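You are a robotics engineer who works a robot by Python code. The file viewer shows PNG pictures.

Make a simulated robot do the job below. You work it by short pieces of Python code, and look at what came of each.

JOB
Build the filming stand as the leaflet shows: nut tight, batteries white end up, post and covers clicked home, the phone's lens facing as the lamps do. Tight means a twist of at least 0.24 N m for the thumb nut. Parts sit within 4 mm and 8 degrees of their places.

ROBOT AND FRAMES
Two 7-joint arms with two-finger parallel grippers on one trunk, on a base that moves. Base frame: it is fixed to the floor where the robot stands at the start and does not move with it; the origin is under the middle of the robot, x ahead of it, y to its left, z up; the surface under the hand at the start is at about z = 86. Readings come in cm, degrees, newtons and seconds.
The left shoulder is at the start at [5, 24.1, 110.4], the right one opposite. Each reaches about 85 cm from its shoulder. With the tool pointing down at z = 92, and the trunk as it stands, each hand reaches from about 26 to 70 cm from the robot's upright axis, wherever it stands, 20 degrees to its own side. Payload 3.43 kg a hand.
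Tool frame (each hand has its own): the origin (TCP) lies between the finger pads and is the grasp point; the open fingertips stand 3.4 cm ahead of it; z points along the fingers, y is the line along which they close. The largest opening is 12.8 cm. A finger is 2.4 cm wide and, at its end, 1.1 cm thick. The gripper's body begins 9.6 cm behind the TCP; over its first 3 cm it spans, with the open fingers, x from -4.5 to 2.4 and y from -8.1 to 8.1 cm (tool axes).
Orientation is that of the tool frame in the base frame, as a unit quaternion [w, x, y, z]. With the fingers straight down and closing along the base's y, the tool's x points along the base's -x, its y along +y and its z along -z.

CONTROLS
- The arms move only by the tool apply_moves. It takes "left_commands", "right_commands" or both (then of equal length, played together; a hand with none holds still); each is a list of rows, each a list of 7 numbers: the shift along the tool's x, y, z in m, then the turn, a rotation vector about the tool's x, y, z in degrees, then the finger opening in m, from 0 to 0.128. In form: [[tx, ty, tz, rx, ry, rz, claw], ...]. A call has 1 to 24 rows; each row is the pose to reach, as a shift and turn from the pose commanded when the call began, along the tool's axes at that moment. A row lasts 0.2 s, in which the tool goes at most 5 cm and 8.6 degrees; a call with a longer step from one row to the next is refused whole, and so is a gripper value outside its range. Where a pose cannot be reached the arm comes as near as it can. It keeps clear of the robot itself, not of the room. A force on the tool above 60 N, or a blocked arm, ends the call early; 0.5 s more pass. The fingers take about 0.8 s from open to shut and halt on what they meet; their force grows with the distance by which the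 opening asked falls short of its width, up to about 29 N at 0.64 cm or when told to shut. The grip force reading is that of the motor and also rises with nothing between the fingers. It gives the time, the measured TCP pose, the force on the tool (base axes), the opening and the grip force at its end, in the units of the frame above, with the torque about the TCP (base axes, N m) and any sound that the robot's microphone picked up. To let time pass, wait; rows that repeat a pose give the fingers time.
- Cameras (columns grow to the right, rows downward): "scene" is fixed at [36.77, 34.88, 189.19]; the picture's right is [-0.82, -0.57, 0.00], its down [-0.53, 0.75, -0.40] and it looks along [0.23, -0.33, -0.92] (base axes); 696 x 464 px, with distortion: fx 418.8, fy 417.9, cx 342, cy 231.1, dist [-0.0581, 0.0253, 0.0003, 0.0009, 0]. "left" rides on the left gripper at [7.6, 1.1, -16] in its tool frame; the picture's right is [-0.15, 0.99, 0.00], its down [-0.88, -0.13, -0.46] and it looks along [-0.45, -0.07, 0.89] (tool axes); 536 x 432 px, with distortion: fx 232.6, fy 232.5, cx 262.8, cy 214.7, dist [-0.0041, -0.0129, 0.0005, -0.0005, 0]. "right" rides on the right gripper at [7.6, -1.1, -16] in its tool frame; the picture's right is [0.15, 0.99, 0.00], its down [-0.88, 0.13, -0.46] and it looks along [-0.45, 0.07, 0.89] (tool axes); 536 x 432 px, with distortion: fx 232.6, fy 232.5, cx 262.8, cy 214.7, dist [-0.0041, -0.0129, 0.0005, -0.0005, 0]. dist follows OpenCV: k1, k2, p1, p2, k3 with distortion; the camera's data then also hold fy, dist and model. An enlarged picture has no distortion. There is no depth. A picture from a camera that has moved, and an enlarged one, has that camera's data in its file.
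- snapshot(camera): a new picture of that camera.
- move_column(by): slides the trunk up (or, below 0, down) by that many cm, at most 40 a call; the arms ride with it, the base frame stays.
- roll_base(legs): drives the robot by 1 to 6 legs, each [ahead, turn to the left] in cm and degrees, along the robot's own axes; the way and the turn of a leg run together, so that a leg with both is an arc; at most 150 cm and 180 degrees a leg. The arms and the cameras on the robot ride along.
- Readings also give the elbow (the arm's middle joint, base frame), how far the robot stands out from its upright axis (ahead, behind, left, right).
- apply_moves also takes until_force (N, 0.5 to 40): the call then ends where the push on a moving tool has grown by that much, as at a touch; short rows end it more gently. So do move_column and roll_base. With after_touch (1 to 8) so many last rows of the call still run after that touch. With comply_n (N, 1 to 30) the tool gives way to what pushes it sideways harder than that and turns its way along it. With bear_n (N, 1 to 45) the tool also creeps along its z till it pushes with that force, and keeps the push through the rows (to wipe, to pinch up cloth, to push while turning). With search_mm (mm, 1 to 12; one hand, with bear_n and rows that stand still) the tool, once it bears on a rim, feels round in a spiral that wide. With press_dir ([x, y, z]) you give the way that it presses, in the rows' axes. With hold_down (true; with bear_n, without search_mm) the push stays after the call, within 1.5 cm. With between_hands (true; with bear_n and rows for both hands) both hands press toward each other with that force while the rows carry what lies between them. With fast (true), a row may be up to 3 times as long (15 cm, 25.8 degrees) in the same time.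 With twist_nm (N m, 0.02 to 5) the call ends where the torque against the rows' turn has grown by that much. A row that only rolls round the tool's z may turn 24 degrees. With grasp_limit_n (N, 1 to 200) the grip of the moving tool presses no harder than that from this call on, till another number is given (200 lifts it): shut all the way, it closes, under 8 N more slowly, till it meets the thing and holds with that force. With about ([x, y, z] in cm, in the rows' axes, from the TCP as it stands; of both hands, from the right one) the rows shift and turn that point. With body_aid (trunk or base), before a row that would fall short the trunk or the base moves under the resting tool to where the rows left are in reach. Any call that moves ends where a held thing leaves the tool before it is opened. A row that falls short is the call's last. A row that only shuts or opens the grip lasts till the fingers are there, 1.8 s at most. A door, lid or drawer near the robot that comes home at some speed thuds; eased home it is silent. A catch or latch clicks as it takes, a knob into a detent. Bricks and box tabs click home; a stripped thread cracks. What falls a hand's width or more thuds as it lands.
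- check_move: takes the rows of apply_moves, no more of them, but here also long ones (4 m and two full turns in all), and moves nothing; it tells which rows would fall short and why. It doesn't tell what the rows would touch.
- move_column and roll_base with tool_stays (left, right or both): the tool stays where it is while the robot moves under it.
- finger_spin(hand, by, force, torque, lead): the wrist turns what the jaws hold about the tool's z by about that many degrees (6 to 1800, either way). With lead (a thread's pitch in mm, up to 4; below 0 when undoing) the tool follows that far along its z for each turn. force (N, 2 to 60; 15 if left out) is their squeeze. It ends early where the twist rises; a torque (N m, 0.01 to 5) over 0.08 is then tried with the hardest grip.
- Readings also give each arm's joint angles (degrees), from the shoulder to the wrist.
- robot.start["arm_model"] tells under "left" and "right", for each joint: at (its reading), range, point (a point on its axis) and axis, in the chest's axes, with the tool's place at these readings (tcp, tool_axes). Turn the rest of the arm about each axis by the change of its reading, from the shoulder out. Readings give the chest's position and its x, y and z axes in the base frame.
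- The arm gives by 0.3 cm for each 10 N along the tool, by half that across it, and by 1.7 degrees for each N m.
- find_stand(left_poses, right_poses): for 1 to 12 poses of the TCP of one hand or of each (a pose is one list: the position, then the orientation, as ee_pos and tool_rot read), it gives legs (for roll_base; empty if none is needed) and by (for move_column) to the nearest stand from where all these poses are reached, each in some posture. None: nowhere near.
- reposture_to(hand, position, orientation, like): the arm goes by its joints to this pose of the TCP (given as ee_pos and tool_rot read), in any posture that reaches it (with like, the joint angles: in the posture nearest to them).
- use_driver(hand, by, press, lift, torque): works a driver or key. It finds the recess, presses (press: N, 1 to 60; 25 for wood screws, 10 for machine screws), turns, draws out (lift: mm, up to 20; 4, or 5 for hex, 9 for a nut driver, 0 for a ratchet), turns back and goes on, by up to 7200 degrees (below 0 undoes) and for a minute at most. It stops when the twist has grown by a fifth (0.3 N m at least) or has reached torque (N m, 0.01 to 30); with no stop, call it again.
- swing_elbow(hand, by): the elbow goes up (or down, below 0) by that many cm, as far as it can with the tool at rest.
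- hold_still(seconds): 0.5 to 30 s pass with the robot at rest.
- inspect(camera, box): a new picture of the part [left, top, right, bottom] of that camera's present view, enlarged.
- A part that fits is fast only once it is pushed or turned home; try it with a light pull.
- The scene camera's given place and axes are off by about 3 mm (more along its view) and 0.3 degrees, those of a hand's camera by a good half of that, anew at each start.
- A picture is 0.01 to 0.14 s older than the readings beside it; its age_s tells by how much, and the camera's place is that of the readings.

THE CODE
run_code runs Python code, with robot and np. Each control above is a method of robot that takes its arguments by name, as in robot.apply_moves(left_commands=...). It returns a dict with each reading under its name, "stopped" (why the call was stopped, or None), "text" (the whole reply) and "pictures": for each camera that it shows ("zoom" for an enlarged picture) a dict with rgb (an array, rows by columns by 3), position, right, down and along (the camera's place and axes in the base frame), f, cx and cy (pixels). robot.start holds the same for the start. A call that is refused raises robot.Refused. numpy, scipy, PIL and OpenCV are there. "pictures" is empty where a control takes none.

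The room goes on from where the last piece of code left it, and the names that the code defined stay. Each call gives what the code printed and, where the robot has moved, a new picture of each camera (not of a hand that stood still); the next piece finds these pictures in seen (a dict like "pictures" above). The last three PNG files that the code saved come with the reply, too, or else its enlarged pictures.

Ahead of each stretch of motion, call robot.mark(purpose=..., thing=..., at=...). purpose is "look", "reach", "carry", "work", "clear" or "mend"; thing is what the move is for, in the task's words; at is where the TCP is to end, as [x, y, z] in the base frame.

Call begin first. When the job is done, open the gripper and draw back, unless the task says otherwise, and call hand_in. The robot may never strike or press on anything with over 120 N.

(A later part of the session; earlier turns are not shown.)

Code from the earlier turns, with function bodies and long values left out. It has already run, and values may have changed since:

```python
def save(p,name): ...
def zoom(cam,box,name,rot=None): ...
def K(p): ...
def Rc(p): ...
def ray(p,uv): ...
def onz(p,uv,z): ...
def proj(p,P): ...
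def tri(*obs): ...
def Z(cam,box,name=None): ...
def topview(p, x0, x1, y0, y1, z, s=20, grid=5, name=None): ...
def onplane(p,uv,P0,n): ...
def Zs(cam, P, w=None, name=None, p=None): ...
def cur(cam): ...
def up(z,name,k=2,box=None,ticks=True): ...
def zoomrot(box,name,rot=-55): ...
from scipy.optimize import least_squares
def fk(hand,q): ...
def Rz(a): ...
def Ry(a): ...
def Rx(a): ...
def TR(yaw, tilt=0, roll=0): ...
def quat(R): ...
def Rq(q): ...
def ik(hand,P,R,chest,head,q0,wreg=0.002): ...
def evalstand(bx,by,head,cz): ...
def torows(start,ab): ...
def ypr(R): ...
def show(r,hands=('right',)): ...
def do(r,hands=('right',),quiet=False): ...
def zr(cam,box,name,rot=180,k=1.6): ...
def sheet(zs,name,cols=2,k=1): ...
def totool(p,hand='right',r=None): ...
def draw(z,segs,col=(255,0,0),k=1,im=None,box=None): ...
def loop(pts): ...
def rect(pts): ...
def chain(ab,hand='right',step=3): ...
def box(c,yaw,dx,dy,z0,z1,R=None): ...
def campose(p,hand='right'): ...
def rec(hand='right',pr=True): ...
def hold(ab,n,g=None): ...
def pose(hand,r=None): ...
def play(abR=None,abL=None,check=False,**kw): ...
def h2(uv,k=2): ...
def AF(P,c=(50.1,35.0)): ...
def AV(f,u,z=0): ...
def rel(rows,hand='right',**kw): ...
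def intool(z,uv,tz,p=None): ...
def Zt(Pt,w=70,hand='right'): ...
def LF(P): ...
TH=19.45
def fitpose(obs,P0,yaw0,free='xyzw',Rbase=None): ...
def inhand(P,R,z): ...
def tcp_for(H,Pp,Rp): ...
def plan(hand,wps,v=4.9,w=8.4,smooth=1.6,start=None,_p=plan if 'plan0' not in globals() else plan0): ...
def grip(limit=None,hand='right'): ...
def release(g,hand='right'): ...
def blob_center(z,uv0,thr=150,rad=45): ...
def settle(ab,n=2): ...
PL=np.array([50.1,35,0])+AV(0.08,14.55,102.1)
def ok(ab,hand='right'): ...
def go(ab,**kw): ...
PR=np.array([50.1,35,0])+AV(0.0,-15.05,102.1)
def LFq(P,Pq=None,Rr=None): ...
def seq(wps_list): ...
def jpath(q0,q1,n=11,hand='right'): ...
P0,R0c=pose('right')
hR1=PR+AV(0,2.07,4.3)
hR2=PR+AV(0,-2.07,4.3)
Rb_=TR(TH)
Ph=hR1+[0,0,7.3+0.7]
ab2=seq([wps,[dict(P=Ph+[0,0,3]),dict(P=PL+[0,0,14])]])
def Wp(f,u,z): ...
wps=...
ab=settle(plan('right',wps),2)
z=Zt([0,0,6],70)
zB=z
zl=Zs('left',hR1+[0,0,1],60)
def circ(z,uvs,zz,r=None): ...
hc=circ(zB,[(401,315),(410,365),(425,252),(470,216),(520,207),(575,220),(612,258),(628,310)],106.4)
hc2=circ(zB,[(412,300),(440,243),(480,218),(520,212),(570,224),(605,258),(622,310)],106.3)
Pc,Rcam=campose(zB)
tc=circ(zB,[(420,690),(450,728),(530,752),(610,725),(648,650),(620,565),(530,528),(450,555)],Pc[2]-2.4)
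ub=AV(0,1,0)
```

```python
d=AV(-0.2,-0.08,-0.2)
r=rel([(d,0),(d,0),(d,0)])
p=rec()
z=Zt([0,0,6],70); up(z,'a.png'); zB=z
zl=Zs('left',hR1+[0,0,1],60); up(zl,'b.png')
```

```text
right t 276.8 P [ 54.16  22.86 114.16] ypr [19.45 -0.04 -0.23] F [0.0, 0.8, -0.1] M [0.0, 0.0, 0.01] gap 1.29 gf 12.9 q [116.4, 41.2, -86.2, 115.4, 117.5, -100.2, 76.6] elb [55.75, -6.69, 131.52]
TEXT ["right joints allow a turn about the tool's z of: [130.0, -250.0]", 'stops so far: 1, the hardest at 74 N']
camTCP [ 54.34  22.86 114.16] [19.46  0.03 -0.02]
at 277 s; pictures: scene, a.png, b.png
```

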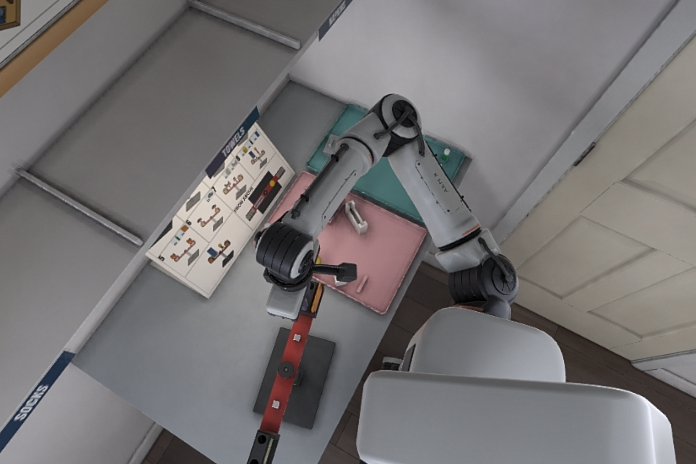

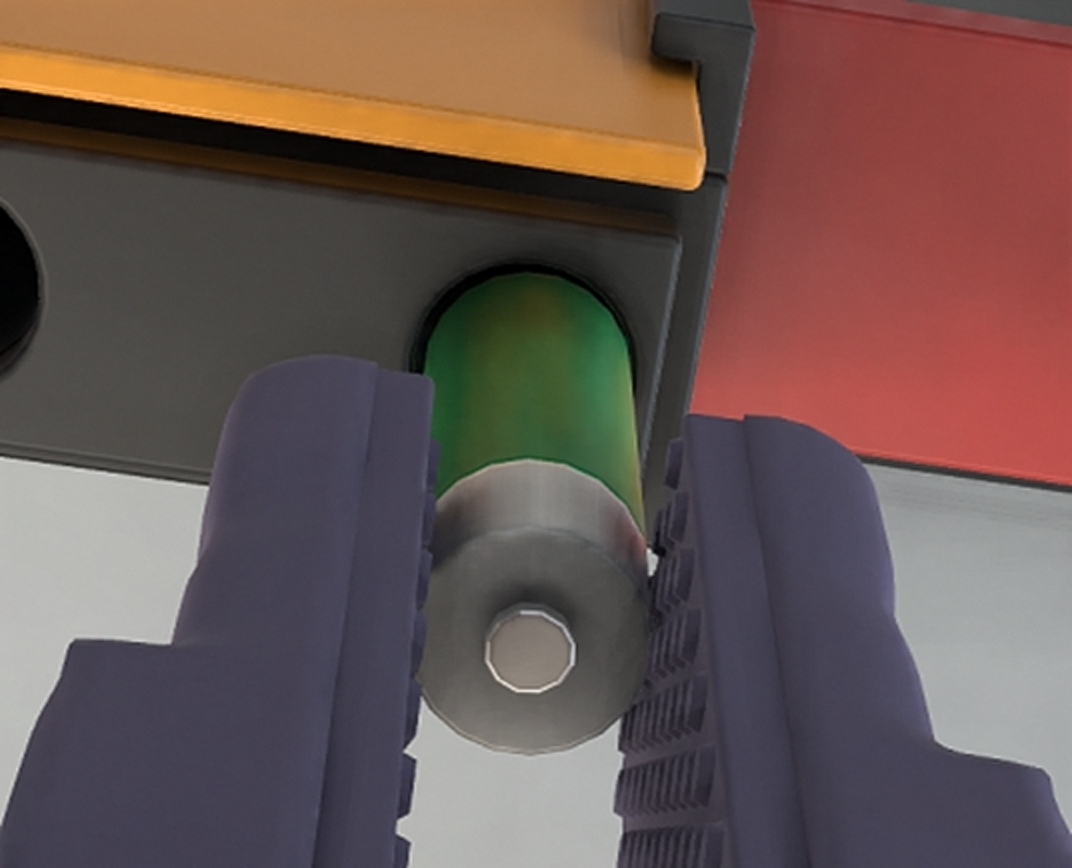

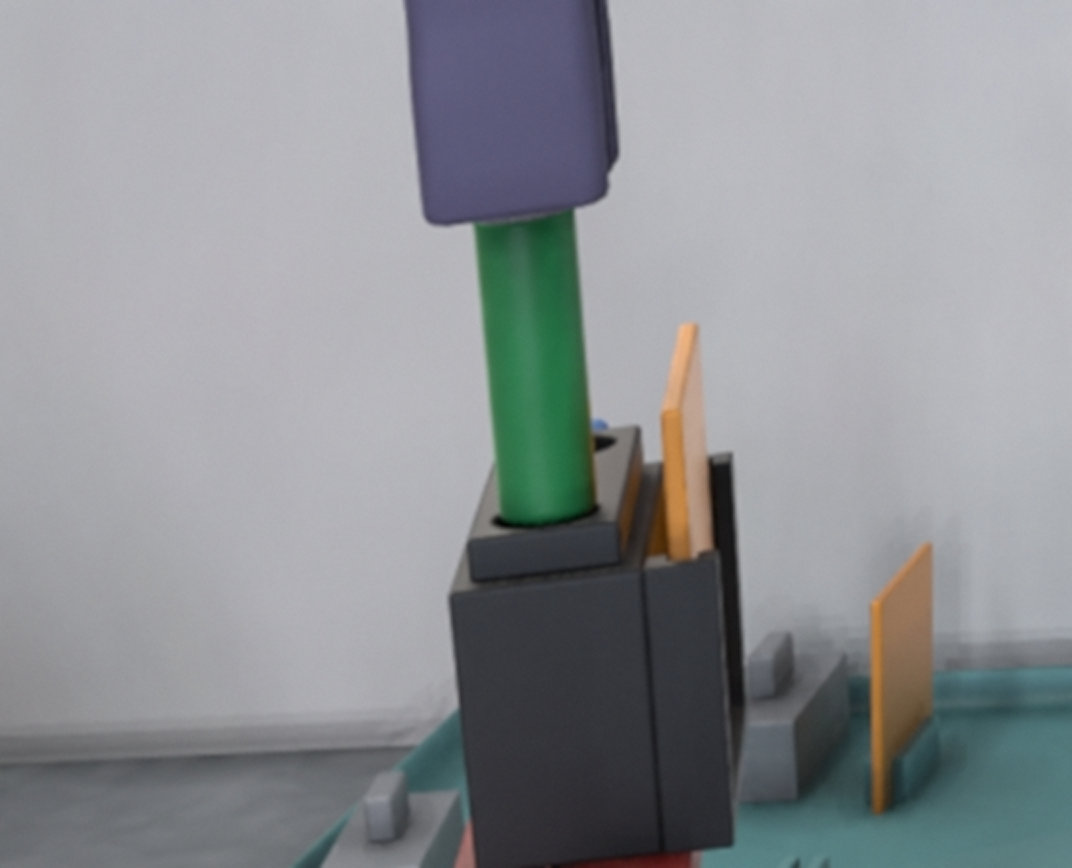

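```python
robot.mark(purpose='carry',thing='battery',at=[54.34,22.86,110.1])
rows=[([0,0,-k],0) for k in (0.3,0.7,1.2,1.7,2.2,2.7,3.1,3.4,3.7,3.9,4.1)]
r=rel(rows,until_force=3.5)
p=rec()
z=Zt([0,0,4],70); up(z,'a.png'); 
zl=Zs('left',hR1+[0,0,1],60); up(zl,'b.png')
```

```text
right t 279.3 P [ 54.26  22.7  110.08] ypr [19.45 -0.04 -0.23] F [-0.6, -0.7, 1.7] M [0.0, -0.02, -0.01] gap 1.29 gf 12.4 q [112.2, 42.6, -88.4, 119.4, 112.5, -96.4, 77.5] elb [56.06, -6.66, 129.55]
TEXT ["right joints allow a turn about the tool's z of: [100.0, -250.0]", 'stops so far: 1, the hardest at 74 N']
camTCP [ 54.44  22.63 110.06] [19.44  0.04 -0.17]
at 279 s; pictures: scene, right, a.png, b.png
```

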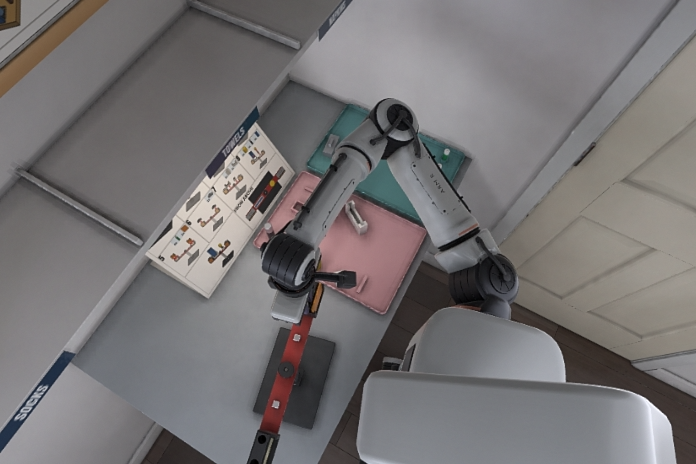

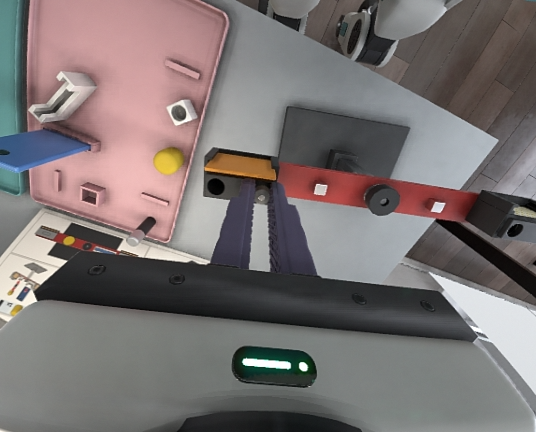

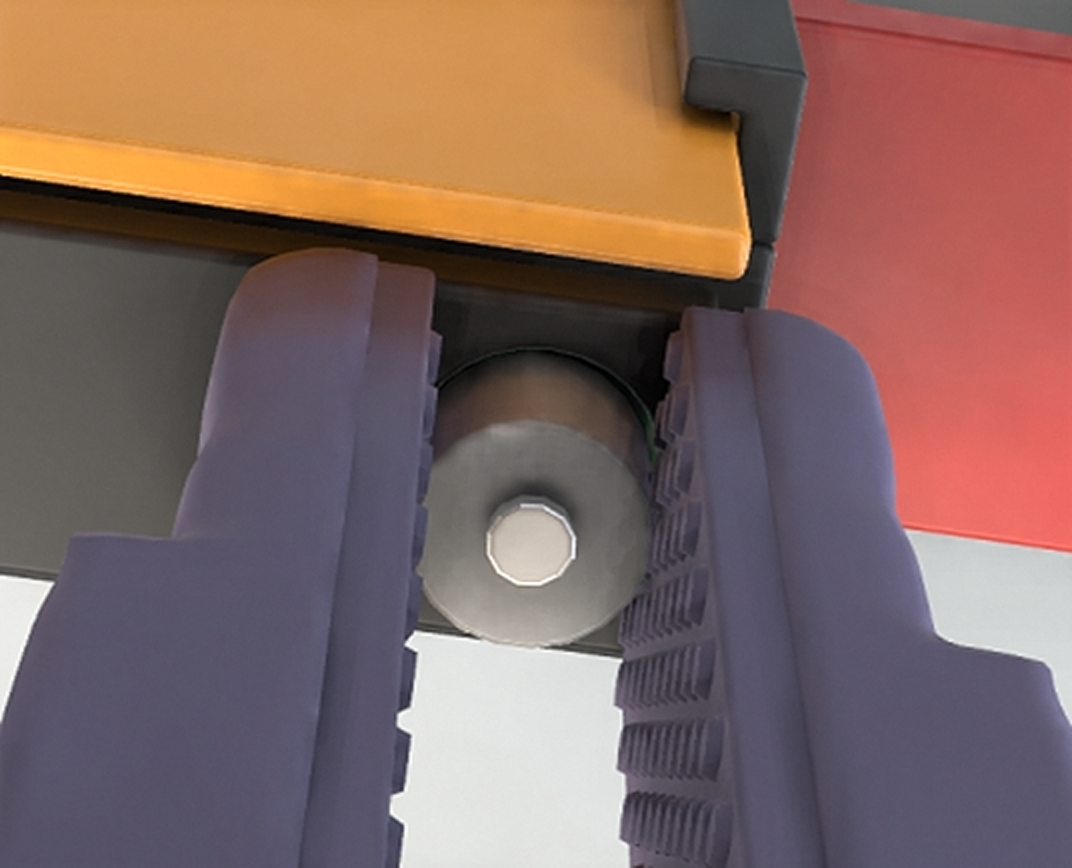

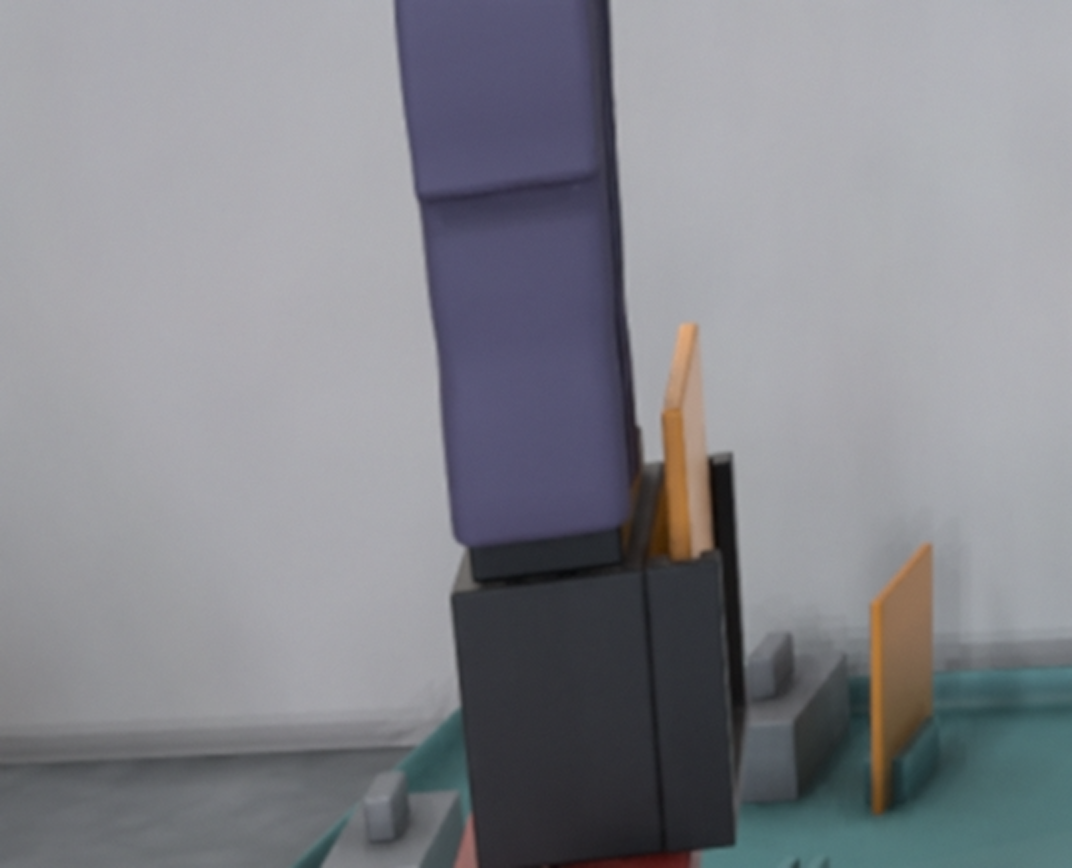

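```python
robot.mark(purpose='clear',thing='battery',at=[54.4,22.7,113])
r=release(2.6)
zl=Zs('left',hR1+[0,0,1],60); 
P0,_=pose('right')
B3=np.array([49.8,-26.1,93.7])
wps=[dict(P=P0+[0,0,3.0],v=2.0),dict(P=Wp(-1.0,-21,113.5)),dict(P=[53,1,104],R=TR(18)),dict(P=[50.3,-18,99.5],R=TR(15)),dict(P=B3+[0,0,3.0]),dict(P=B3+[0,0,1.6],v=1.2)]
ab=settle(plan('right',wps),2)
print([tuple(AF(a[0]).round(1).tolist()) for a in ab])
robot.mark(purpose='reach',thing='battery',at=B3.tolist())
r=go(ab)
p=rec()
za=Zt([0,0,3.5],70); up(za,'a.png')
zl=Zs('left',hR1+[0,0,1],60); up(zl,'b.png')
```

```text
right t 280.1 P [ 54.25  22.69 110.06] ypr [19.45 -0.04 -0.23] F [-0.5, -0.2, 3.1] M [-0.04, -0.02, 0.01] gap 2.6 gf 0.2 q [112.2, 42.7, -88.4, 119.5, 112.5, -96.4, 77.5] elb [56.06, -6.66, 129.55]
TEXT ["right joints allow a turn about the tool's z of: [100.0, -250.0]", 'stops so far: 1, the hardest at 74 N']
[(-0.2, -13.0, 110.6), (-0.2, -13.3, 112.2), (-0.5, -15.8, 113.2), (-1.2, -20.1, 113.0), (-2.7, -23.8, 111.3), (-4.8, -27.0, 108.8), (-6.9, -30.3, 106.2), (-8.9, -33.8, 104.1), (-11.0, -37.7, 102.8), (-13.1, -41.7, 101.7), (-15.2, -45.7, 100.6), (-17.2, -49.7, 99.5), (-19.0, -53.8, 98.1), (-20.3, -56.7, 96.7), (-20.6, -57.5, 95.6), (-20.6, -57.5, 95.3), (-20.6, -57.5, 95.3), (-20.6, -57.5, 95.3)]
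right t 283.8 P [ 49.87 -26.12  95.15] ypr [14.95 -0.24 -0.08] F [-0.9, -1.0, 0.0] M [0.01, -0.02, 0.02] gap 2.61 gf 0.1 q [94.6, 128.8, -95.3, 112.6, 86.6, -89.7, -12.5] elb [20.0, -25.38, 119.12]
TEXT ["right joints allow a turn about the tool's z of: [180.0, -160.0]", 'stops so far: 1, the hardest at 74 N']
camTCP [ 50.04 -26.17  94.99] [15.14 -0.12 -0.13]
at 284 s; pictures: scene, right, a.png, b.png
```

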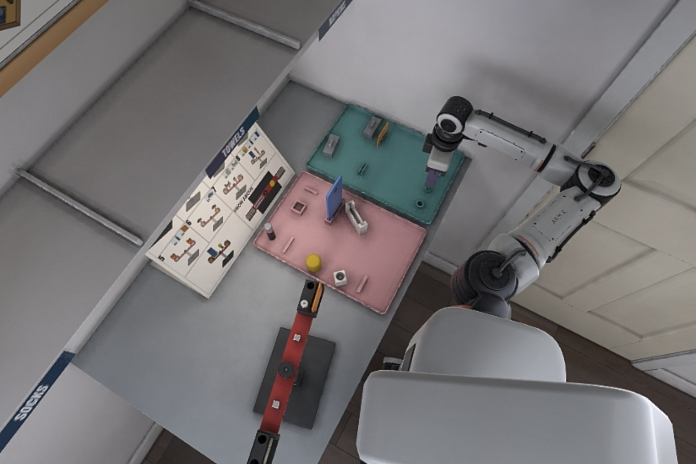

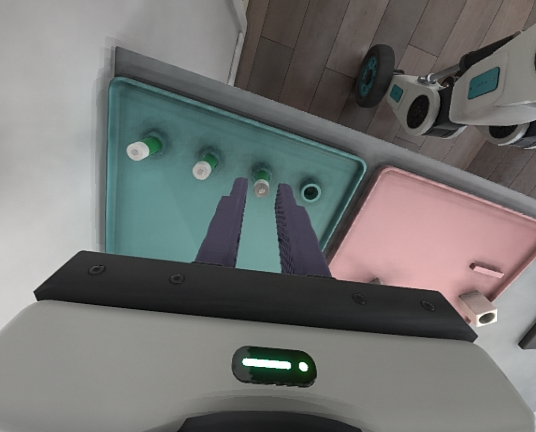

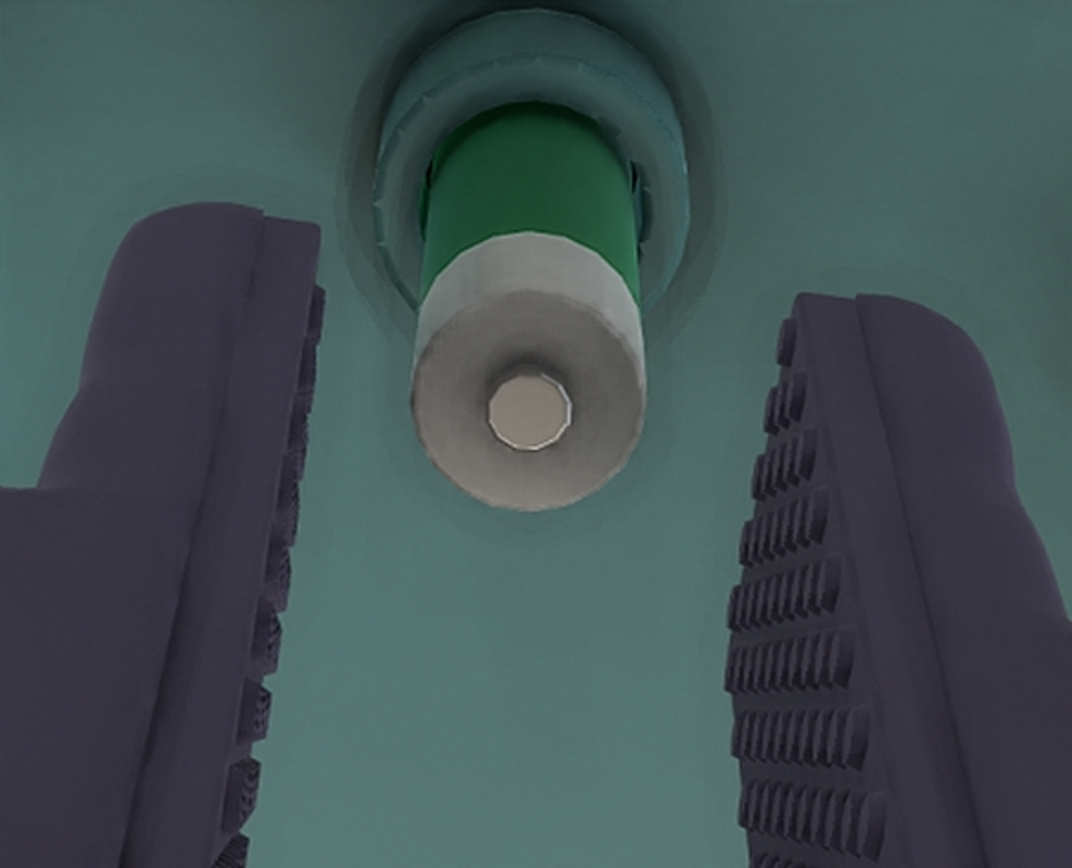

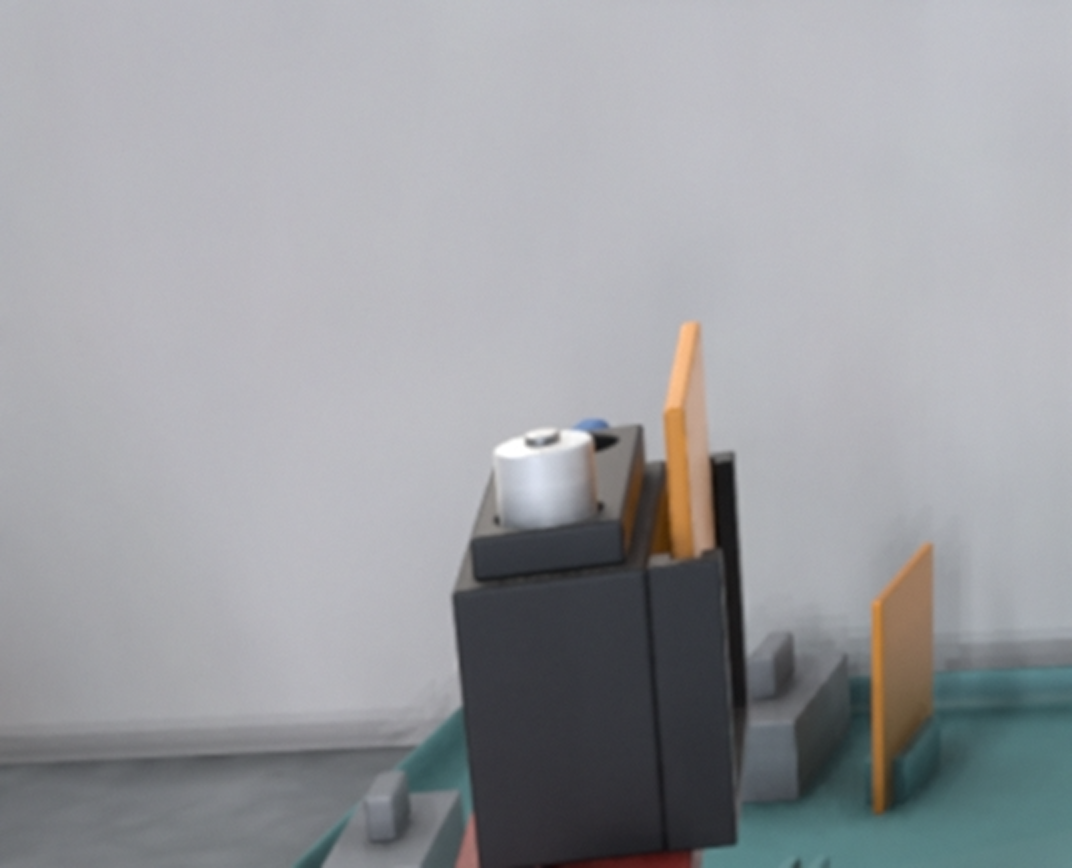

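```python
ref=intool(zB,h2((533,640)),2.4); print('ref top in tool',ref)
Pc,Rc_=campose(za); Pm,_=pose('right'); zt=(Pc[2]+Pm[2])/2-91.3
t=intool(za,h2((530,400)),zt); print(zt,t)
d=Rc_@np.array([t[0]-ref[0],t[1]-ref[1],0]); d[2]=93.85-(Pc[2]+Pm[2])/2; print(d)
r=rel([(d*[1,1,0.5],2.6),(d,2.6),(d,2.6)])
p=rec(); za=Zt([0,0,3.5],70); up(za,'a.png')
```

```text
ref top in tool [0.04683374 0.02032223 2.4       ]
3.6923782091445077 [ 0.1623136  -0.02398713  3.69237821]
[-0.0998957  -0.07293599 -1.14237821]
right t 284.7 P [ 49.91 -26.1   94.07] ypr [14.95 -0.24 -0.08] F [-0.2, -1.0, -0.4] M [0.0, 0.01, 0.0] gap 2.61 gf 0.0 q [94.5, 129.0, -97.2, 112.5, 85.9, -87.8, -12.7] elb [20.04, -25.05, 118.93]
TEXT ["right joints allow a turn about the tool's z of: [180.0, -160.0]", 'stops so far: 1, the hardest at 74 N']
camTCP [ 49.89 -26.1   94.06] [15.16  0.03 -0.1 ]
at 285 s; pictures: scene, right, a.png
```

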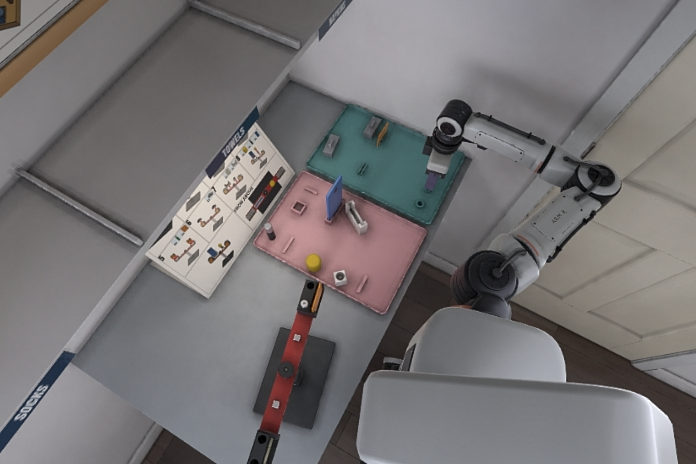

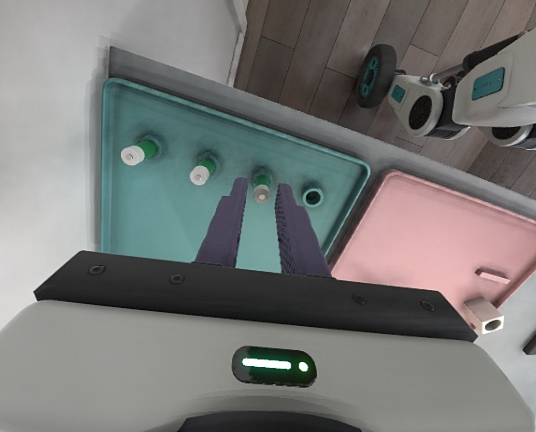

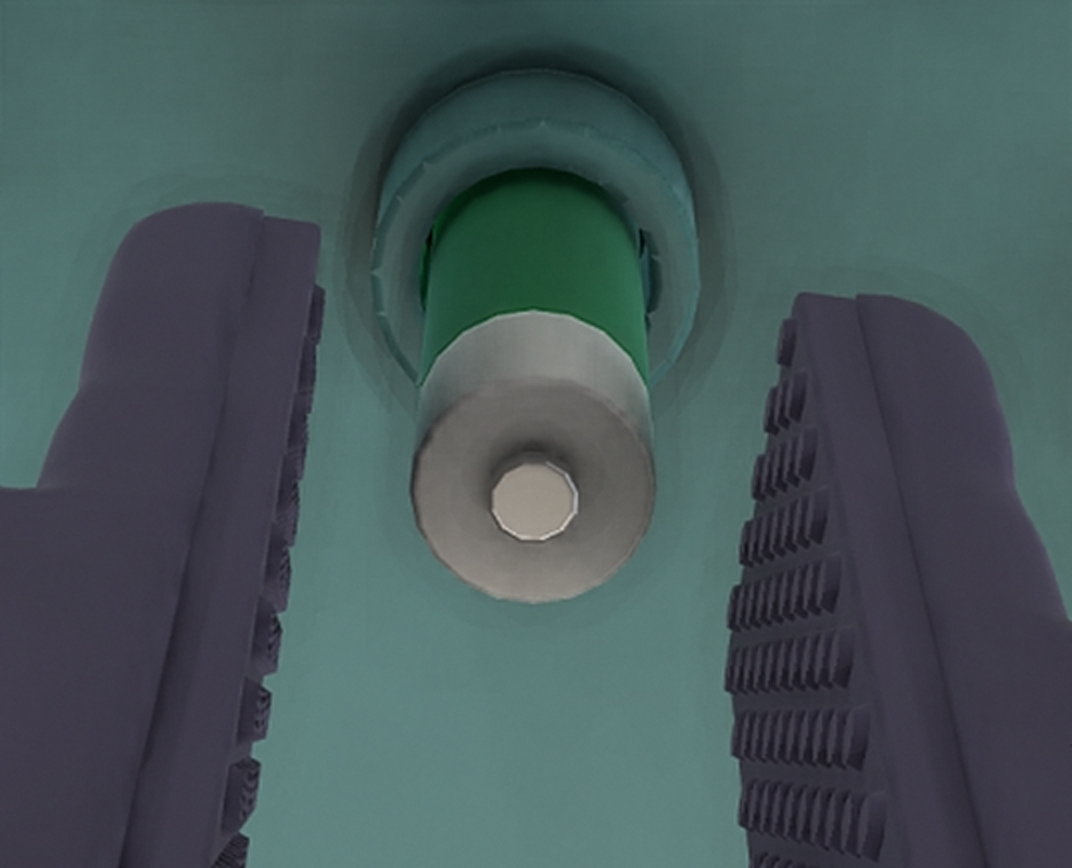

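```python
robot.mark(purpose='reach',thing='battery',at=[49.9,-26.1,94.0])
r=grip(14)
assert 1.15<r['right_finger_gap']<1.45
P0,_=pose('right')
Ph=np.array([54.32,22.76,114.8])+AV(0,-4.14)
wps=[dict(P=P0+[0,0,3.6],v=2.0),dict(P=[50.5,-19,101],R=TR(16)),dict(P=[53.5,-2,104],R=TR(18)),dict(P=Wp(-0.8,-25.5,116.2),R=TR(TH)),dict(P=Ph+[0,0,1.4]),dict(P=Ph+[0,0,0.7],v=1.5),dict(P=Ph,v=0.6)]
ab=settle(plan('right',wps),2)
print([tuple(AF(a[0]).round(1).tolist()) for a in ab])
robot.mark(purpose='carry',thing='battery',at=Ph.tolist())
r=go(ab)
p=rec()
zB=Zt([0,0,6],70); up(zB,'a.png')
zl=Zs('left',hR1+[0,0,1],60); up(zl,'b.png')
```

```text
right t 286.1 P [ 49.91 -26.1   94.06] ypr [14.95 -0.24 -0.08] F [0.2, -1.3, 0.3] M [-0.01, 0.03, -0.02] gap 1.32 gf 12.3 q [94.5, 129.0, -97.2, 112.5, 85.8, -87.8, -12.7] elb [20.04, -25.05, 118.93]
TEXT ["right joints allow a turn about the tool's z of: [180.0, -160.0]", 'stops so far: 1, the hardest at 74 N']
[(-20.5, -57.6, 94.7), (-20.5, -57.5, 96.4), (-19.8, -55.9, 98.4), (-18.1, -52.2, 100.3), (-16.0, -48.2, 101.6), (-13.7, -44.1, 102.4), (-11.4, -40.0, 103.2), (-9.1, -36.2, 104.6), (-6.8, -33.1, 107.4), (-4.6, -30.4, 110.6), (-2.4, -27.6, 113.8), (-0.9, -24.1, 115.8), (-0.3, -19.7, 116.1), (-0.1, -17.3, 115.6), (-0.1, -17.1, 115.0), (-0.1, -17.1, 114.8), (-0.1, -17.1, 114.8), (-0.1, -17.1, 114.8)]
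right t 289.8 P [ 55.68  19.02 114.74] ypr [19.58  0.09 -0.13] F [-0.4, -0.3, 0.4] M [-0.01, -0.02, 0.04] gap 1.27 gf 11.9 q [115.9, 48.5, -84.5, 116.5, 117.0, -103.9, 71.4] elb [54.71, -9.97, 130.34]
TEXT ["right joints allow a turn about the tool's z of: [130.0, -240.0]", 'stops so far: 1, the hardest at 74 N']
camTCP [ 55.85  18.83 114.74] [19.53  0.14 -0.03]
at 290 s; pictures: scene, right, a.png, b.png
```

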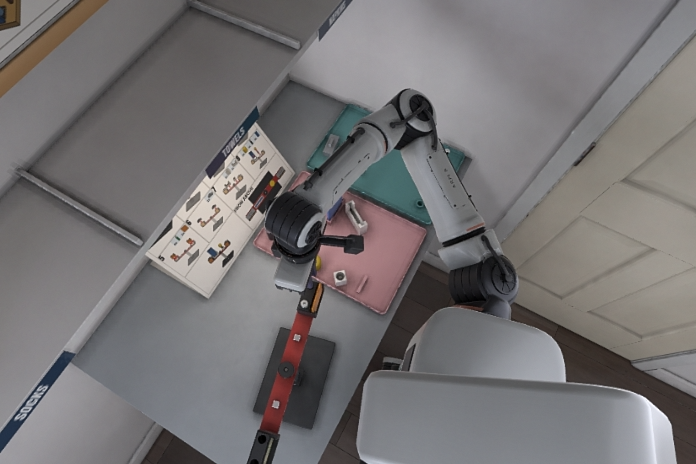

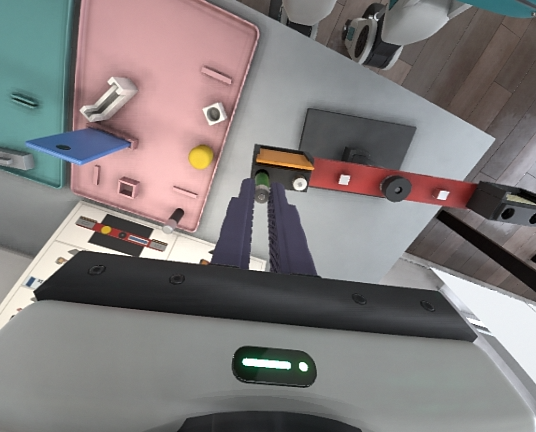

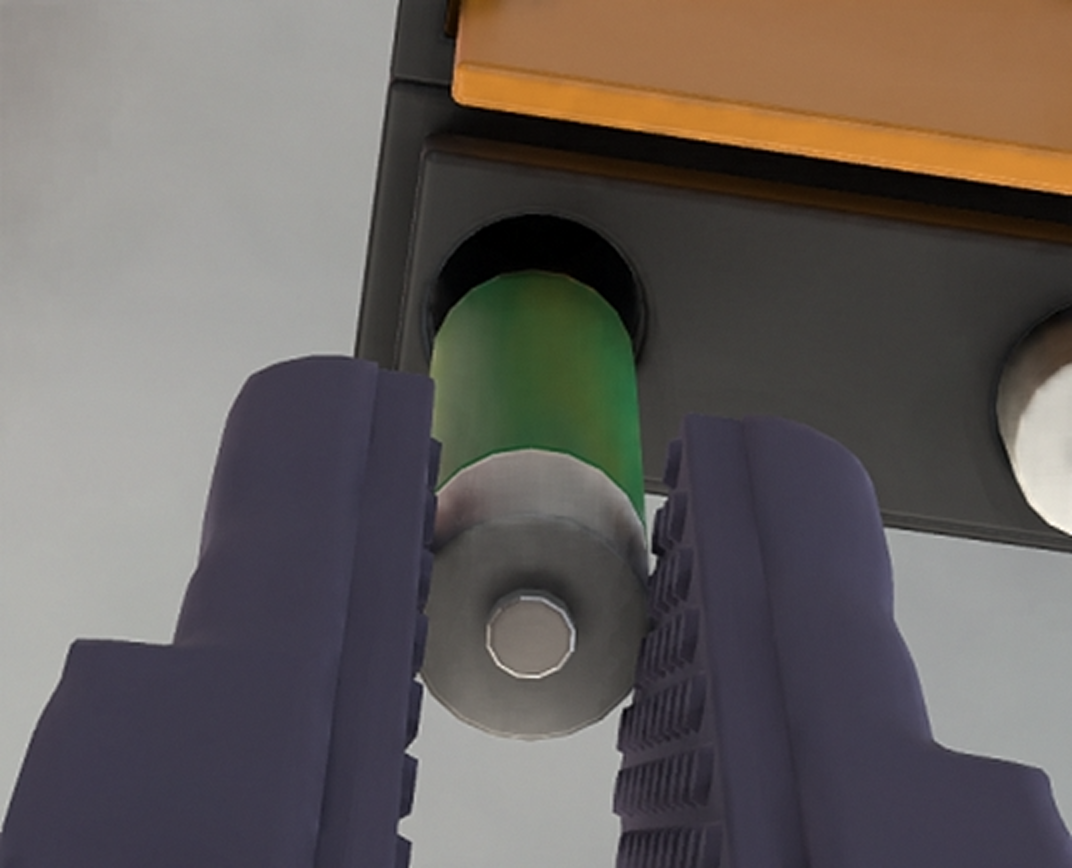

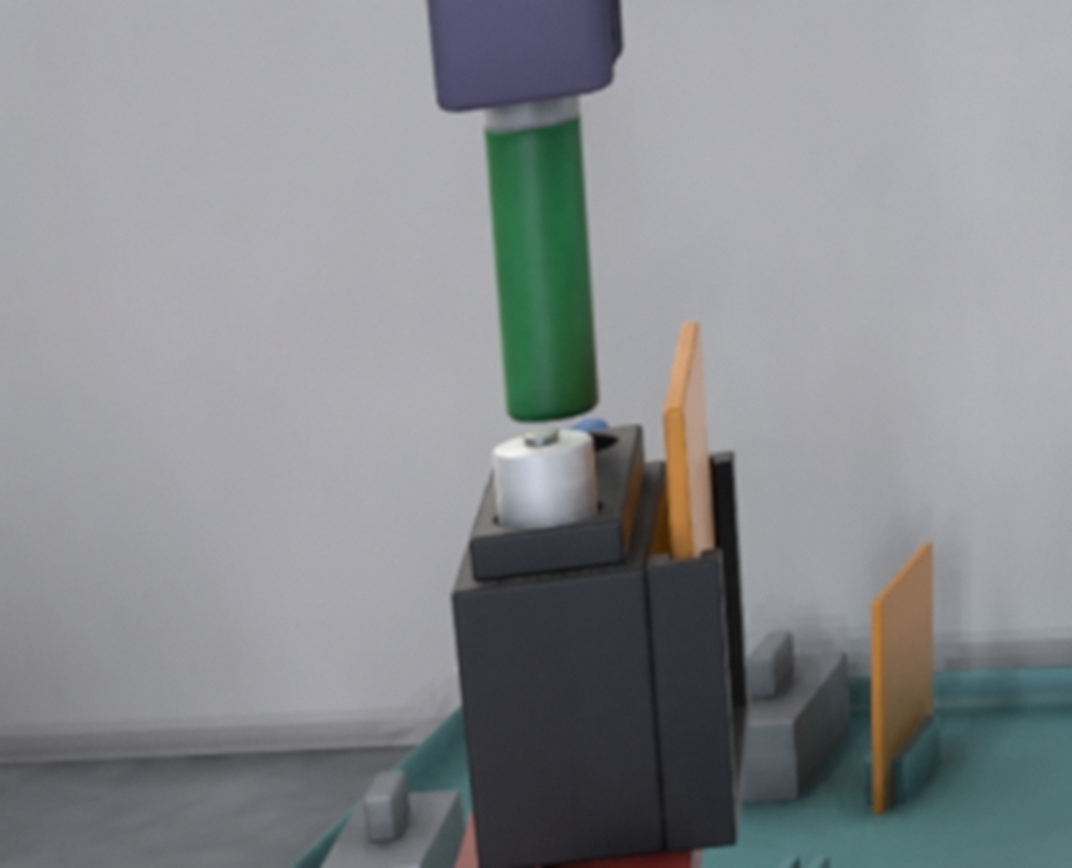

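```python
d=AV(-0.15,0.02,0)
robot.mark(purpose='carry',thing='battery',at=[55.65,18.9,110.3])
rows=[(d+[0,0,-k],0) for k in (0.1,0.25,0.45,0.7,1.0,1.5,2.0,2.5,3.0,3.4,3.8,4.1,4.3,4.45)]
r=rel(rows,until_force=3.0)
p=rec()
z=Zt([0,0,4],70); up(z,'a.png'); 
zl=Zs('left',hR1+[0,0,1],60); up(zl,'b.png')
```

```text
right t 291.4 P [ 55.33  18.66 114.29] ypr [19.58 -0.02 -0.11] F [-0.4, -0.1, 0.3] M [-0.02, 0.0, 0.01] gap 1.31 gf 12.6 q [115.4, 49.0, -84.4, 117.8, 116.8, -103.5, 72.0] elb [54.1, -10.2, 130.17]
STOPPED stopped in row 6 (right hand): the force on the tool changed by as much as was asked; the commanded pose now lies on the row's line, as far along as the tool got
TEXT ["right joints allow a turn about the tool's z of: [130.0, -250.0]", 'stops so far: 1, the hardest at 74 N', "stopped in row 6 (right hand): the force on the tool changed by as much as was asked; the commanded pose now lies on the row's line, as far along as the tool got"]
camTCP [ 55.5   18.75 114.22] [19.55  0.1  -0.14]
at 291 s; pictures: scene, right, a.png, b.png
```

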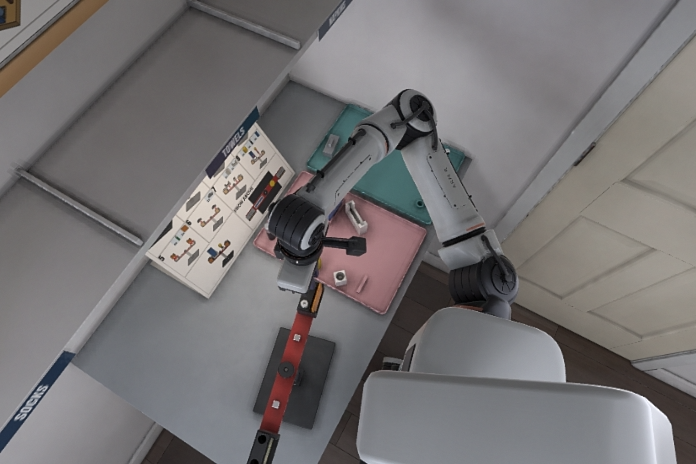

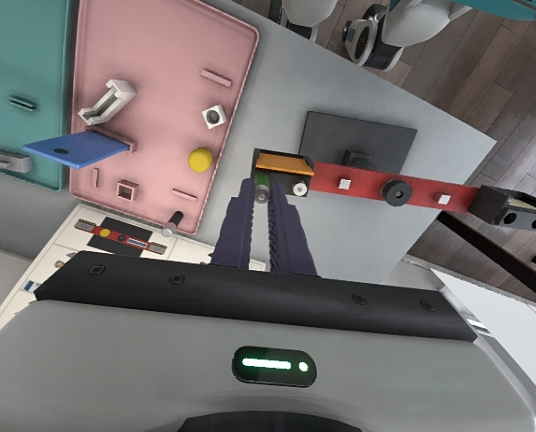

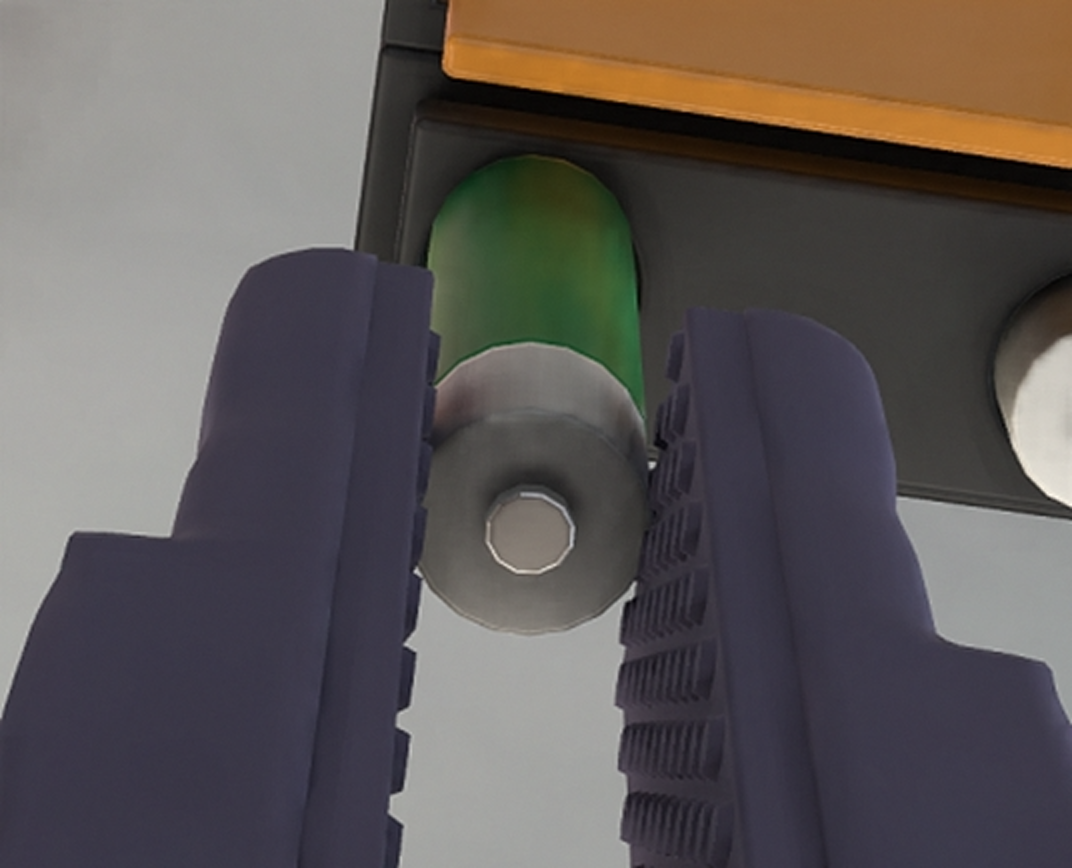

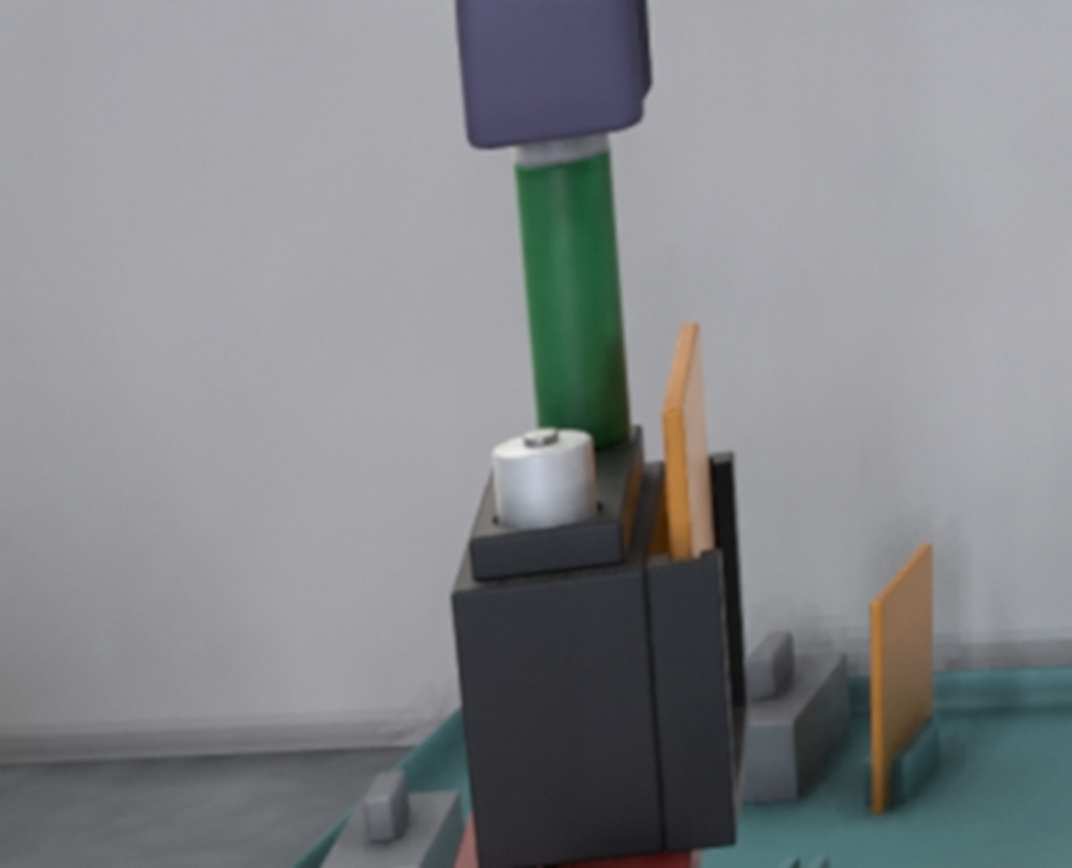

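```python
d=AV(0.22,0.0,0.08)
r=rel([(d*[0,0,1],0),(d,0),(d,0),(d,0)])
p=rec()
zB=Zt([0,0,6],70); up(zB,'a.png')
zl=Zs('left',hR1+[0,0,1],60); up(zl,'b.png')
```

```text
right t 292.3 P [ 55.5   18.95 114.29] ypr [19.58 -0.02 -0.11] F [-0.3, -0.4, -0.4] M [0.02, -0.01, 0.01] gap 1.31 gf 13.4 q [115.2, 48.7, -84.5, 117.3, 116.6, -103.5, 71.8] elb [54.23, -9.86, 130.31]
TEXT ["right joints allow a turn about the tool's z of: [130.0, -250.0]", 'stops so far: 1, the hardest at 74 N']
camTCP [ 55.73  18.87 114.25] [19.47  0.09 -0.05]
at 292 s; pictures: scene, a.png, b.png
```

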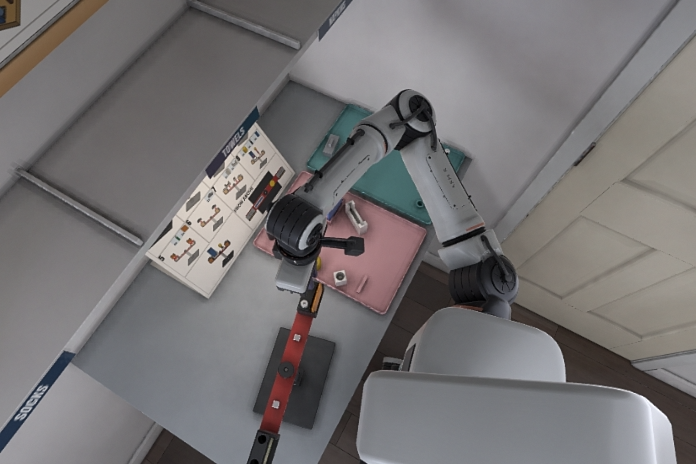

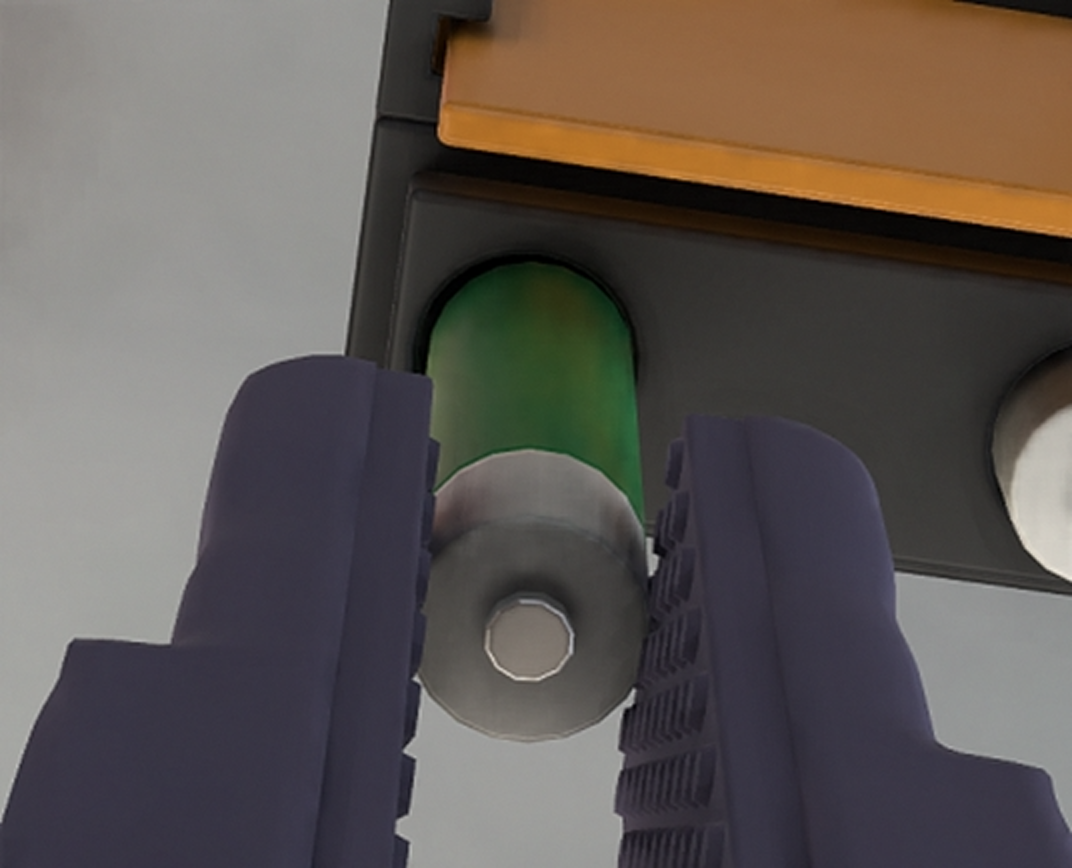

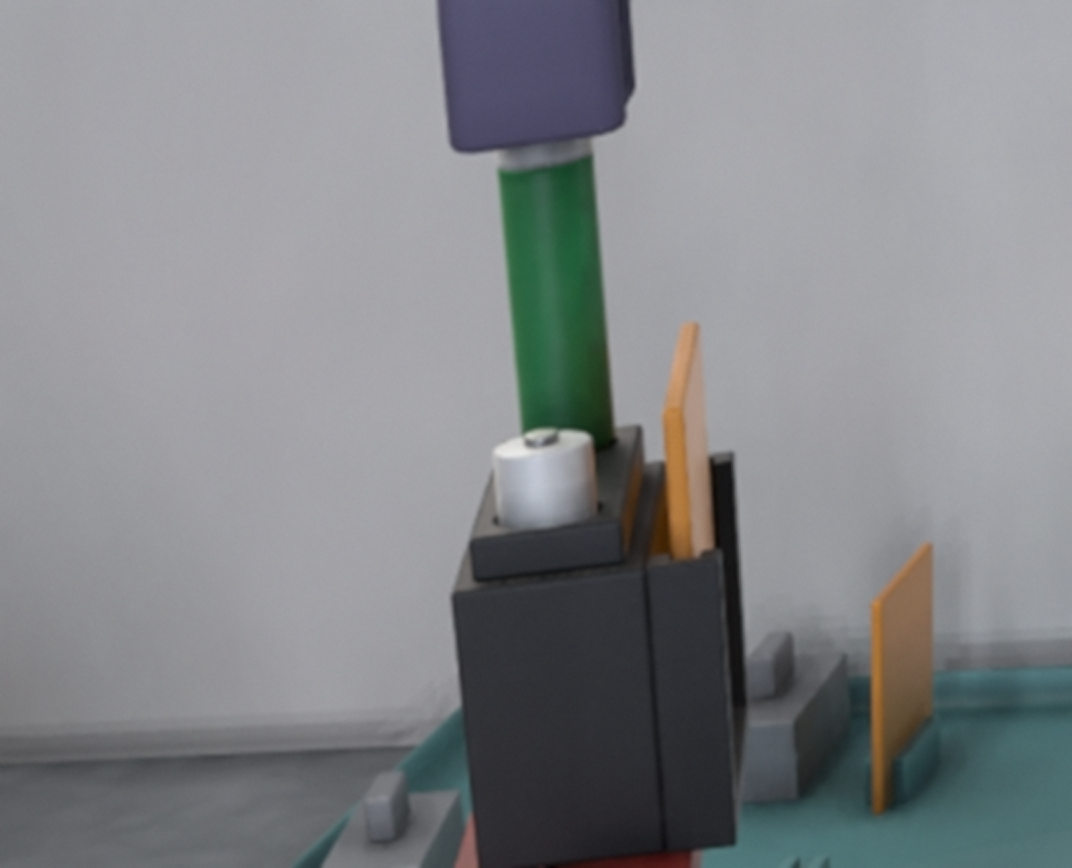

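```python
rows=[(AV(-0.01*k,-0.005*k,-k),0) for k in (0.3,0.7,1.2,1.7,2.2,2.7,3.1,3.4,3.7,3.85,4.0)]
r=rel(rows,until_force=3.5)
p=rec()
z=Zt([0,0,4],70); up(z,'a.png'); 
zl=Zs('left',hR1+[0,0,1],60); up(zl,'b.png')
```

```text
right t 294.8 P [ 55.6   19.03 110.37] ypr [19.58 -0.02 -0.11] F [0.4, -0.1, 0.4] M [-0.01, 0.01, 0.02] gap 1.31 gf 12.5 q [111.0, 50.1, -86.4, 121.1, 111.8, -99.7, 72.5] elb [54.74, -10.69, 128.26]
TEXT ["right joints allow a turn about the tool's z of: [100.0, -250.0]", 'stops so far: 1, the hardest at 74 N']
camTCP [ 55.72  18.98 110.36] [19.64  0.11 -0.18]
at 295 s; pictures: scene, right, a.png, b.png
```

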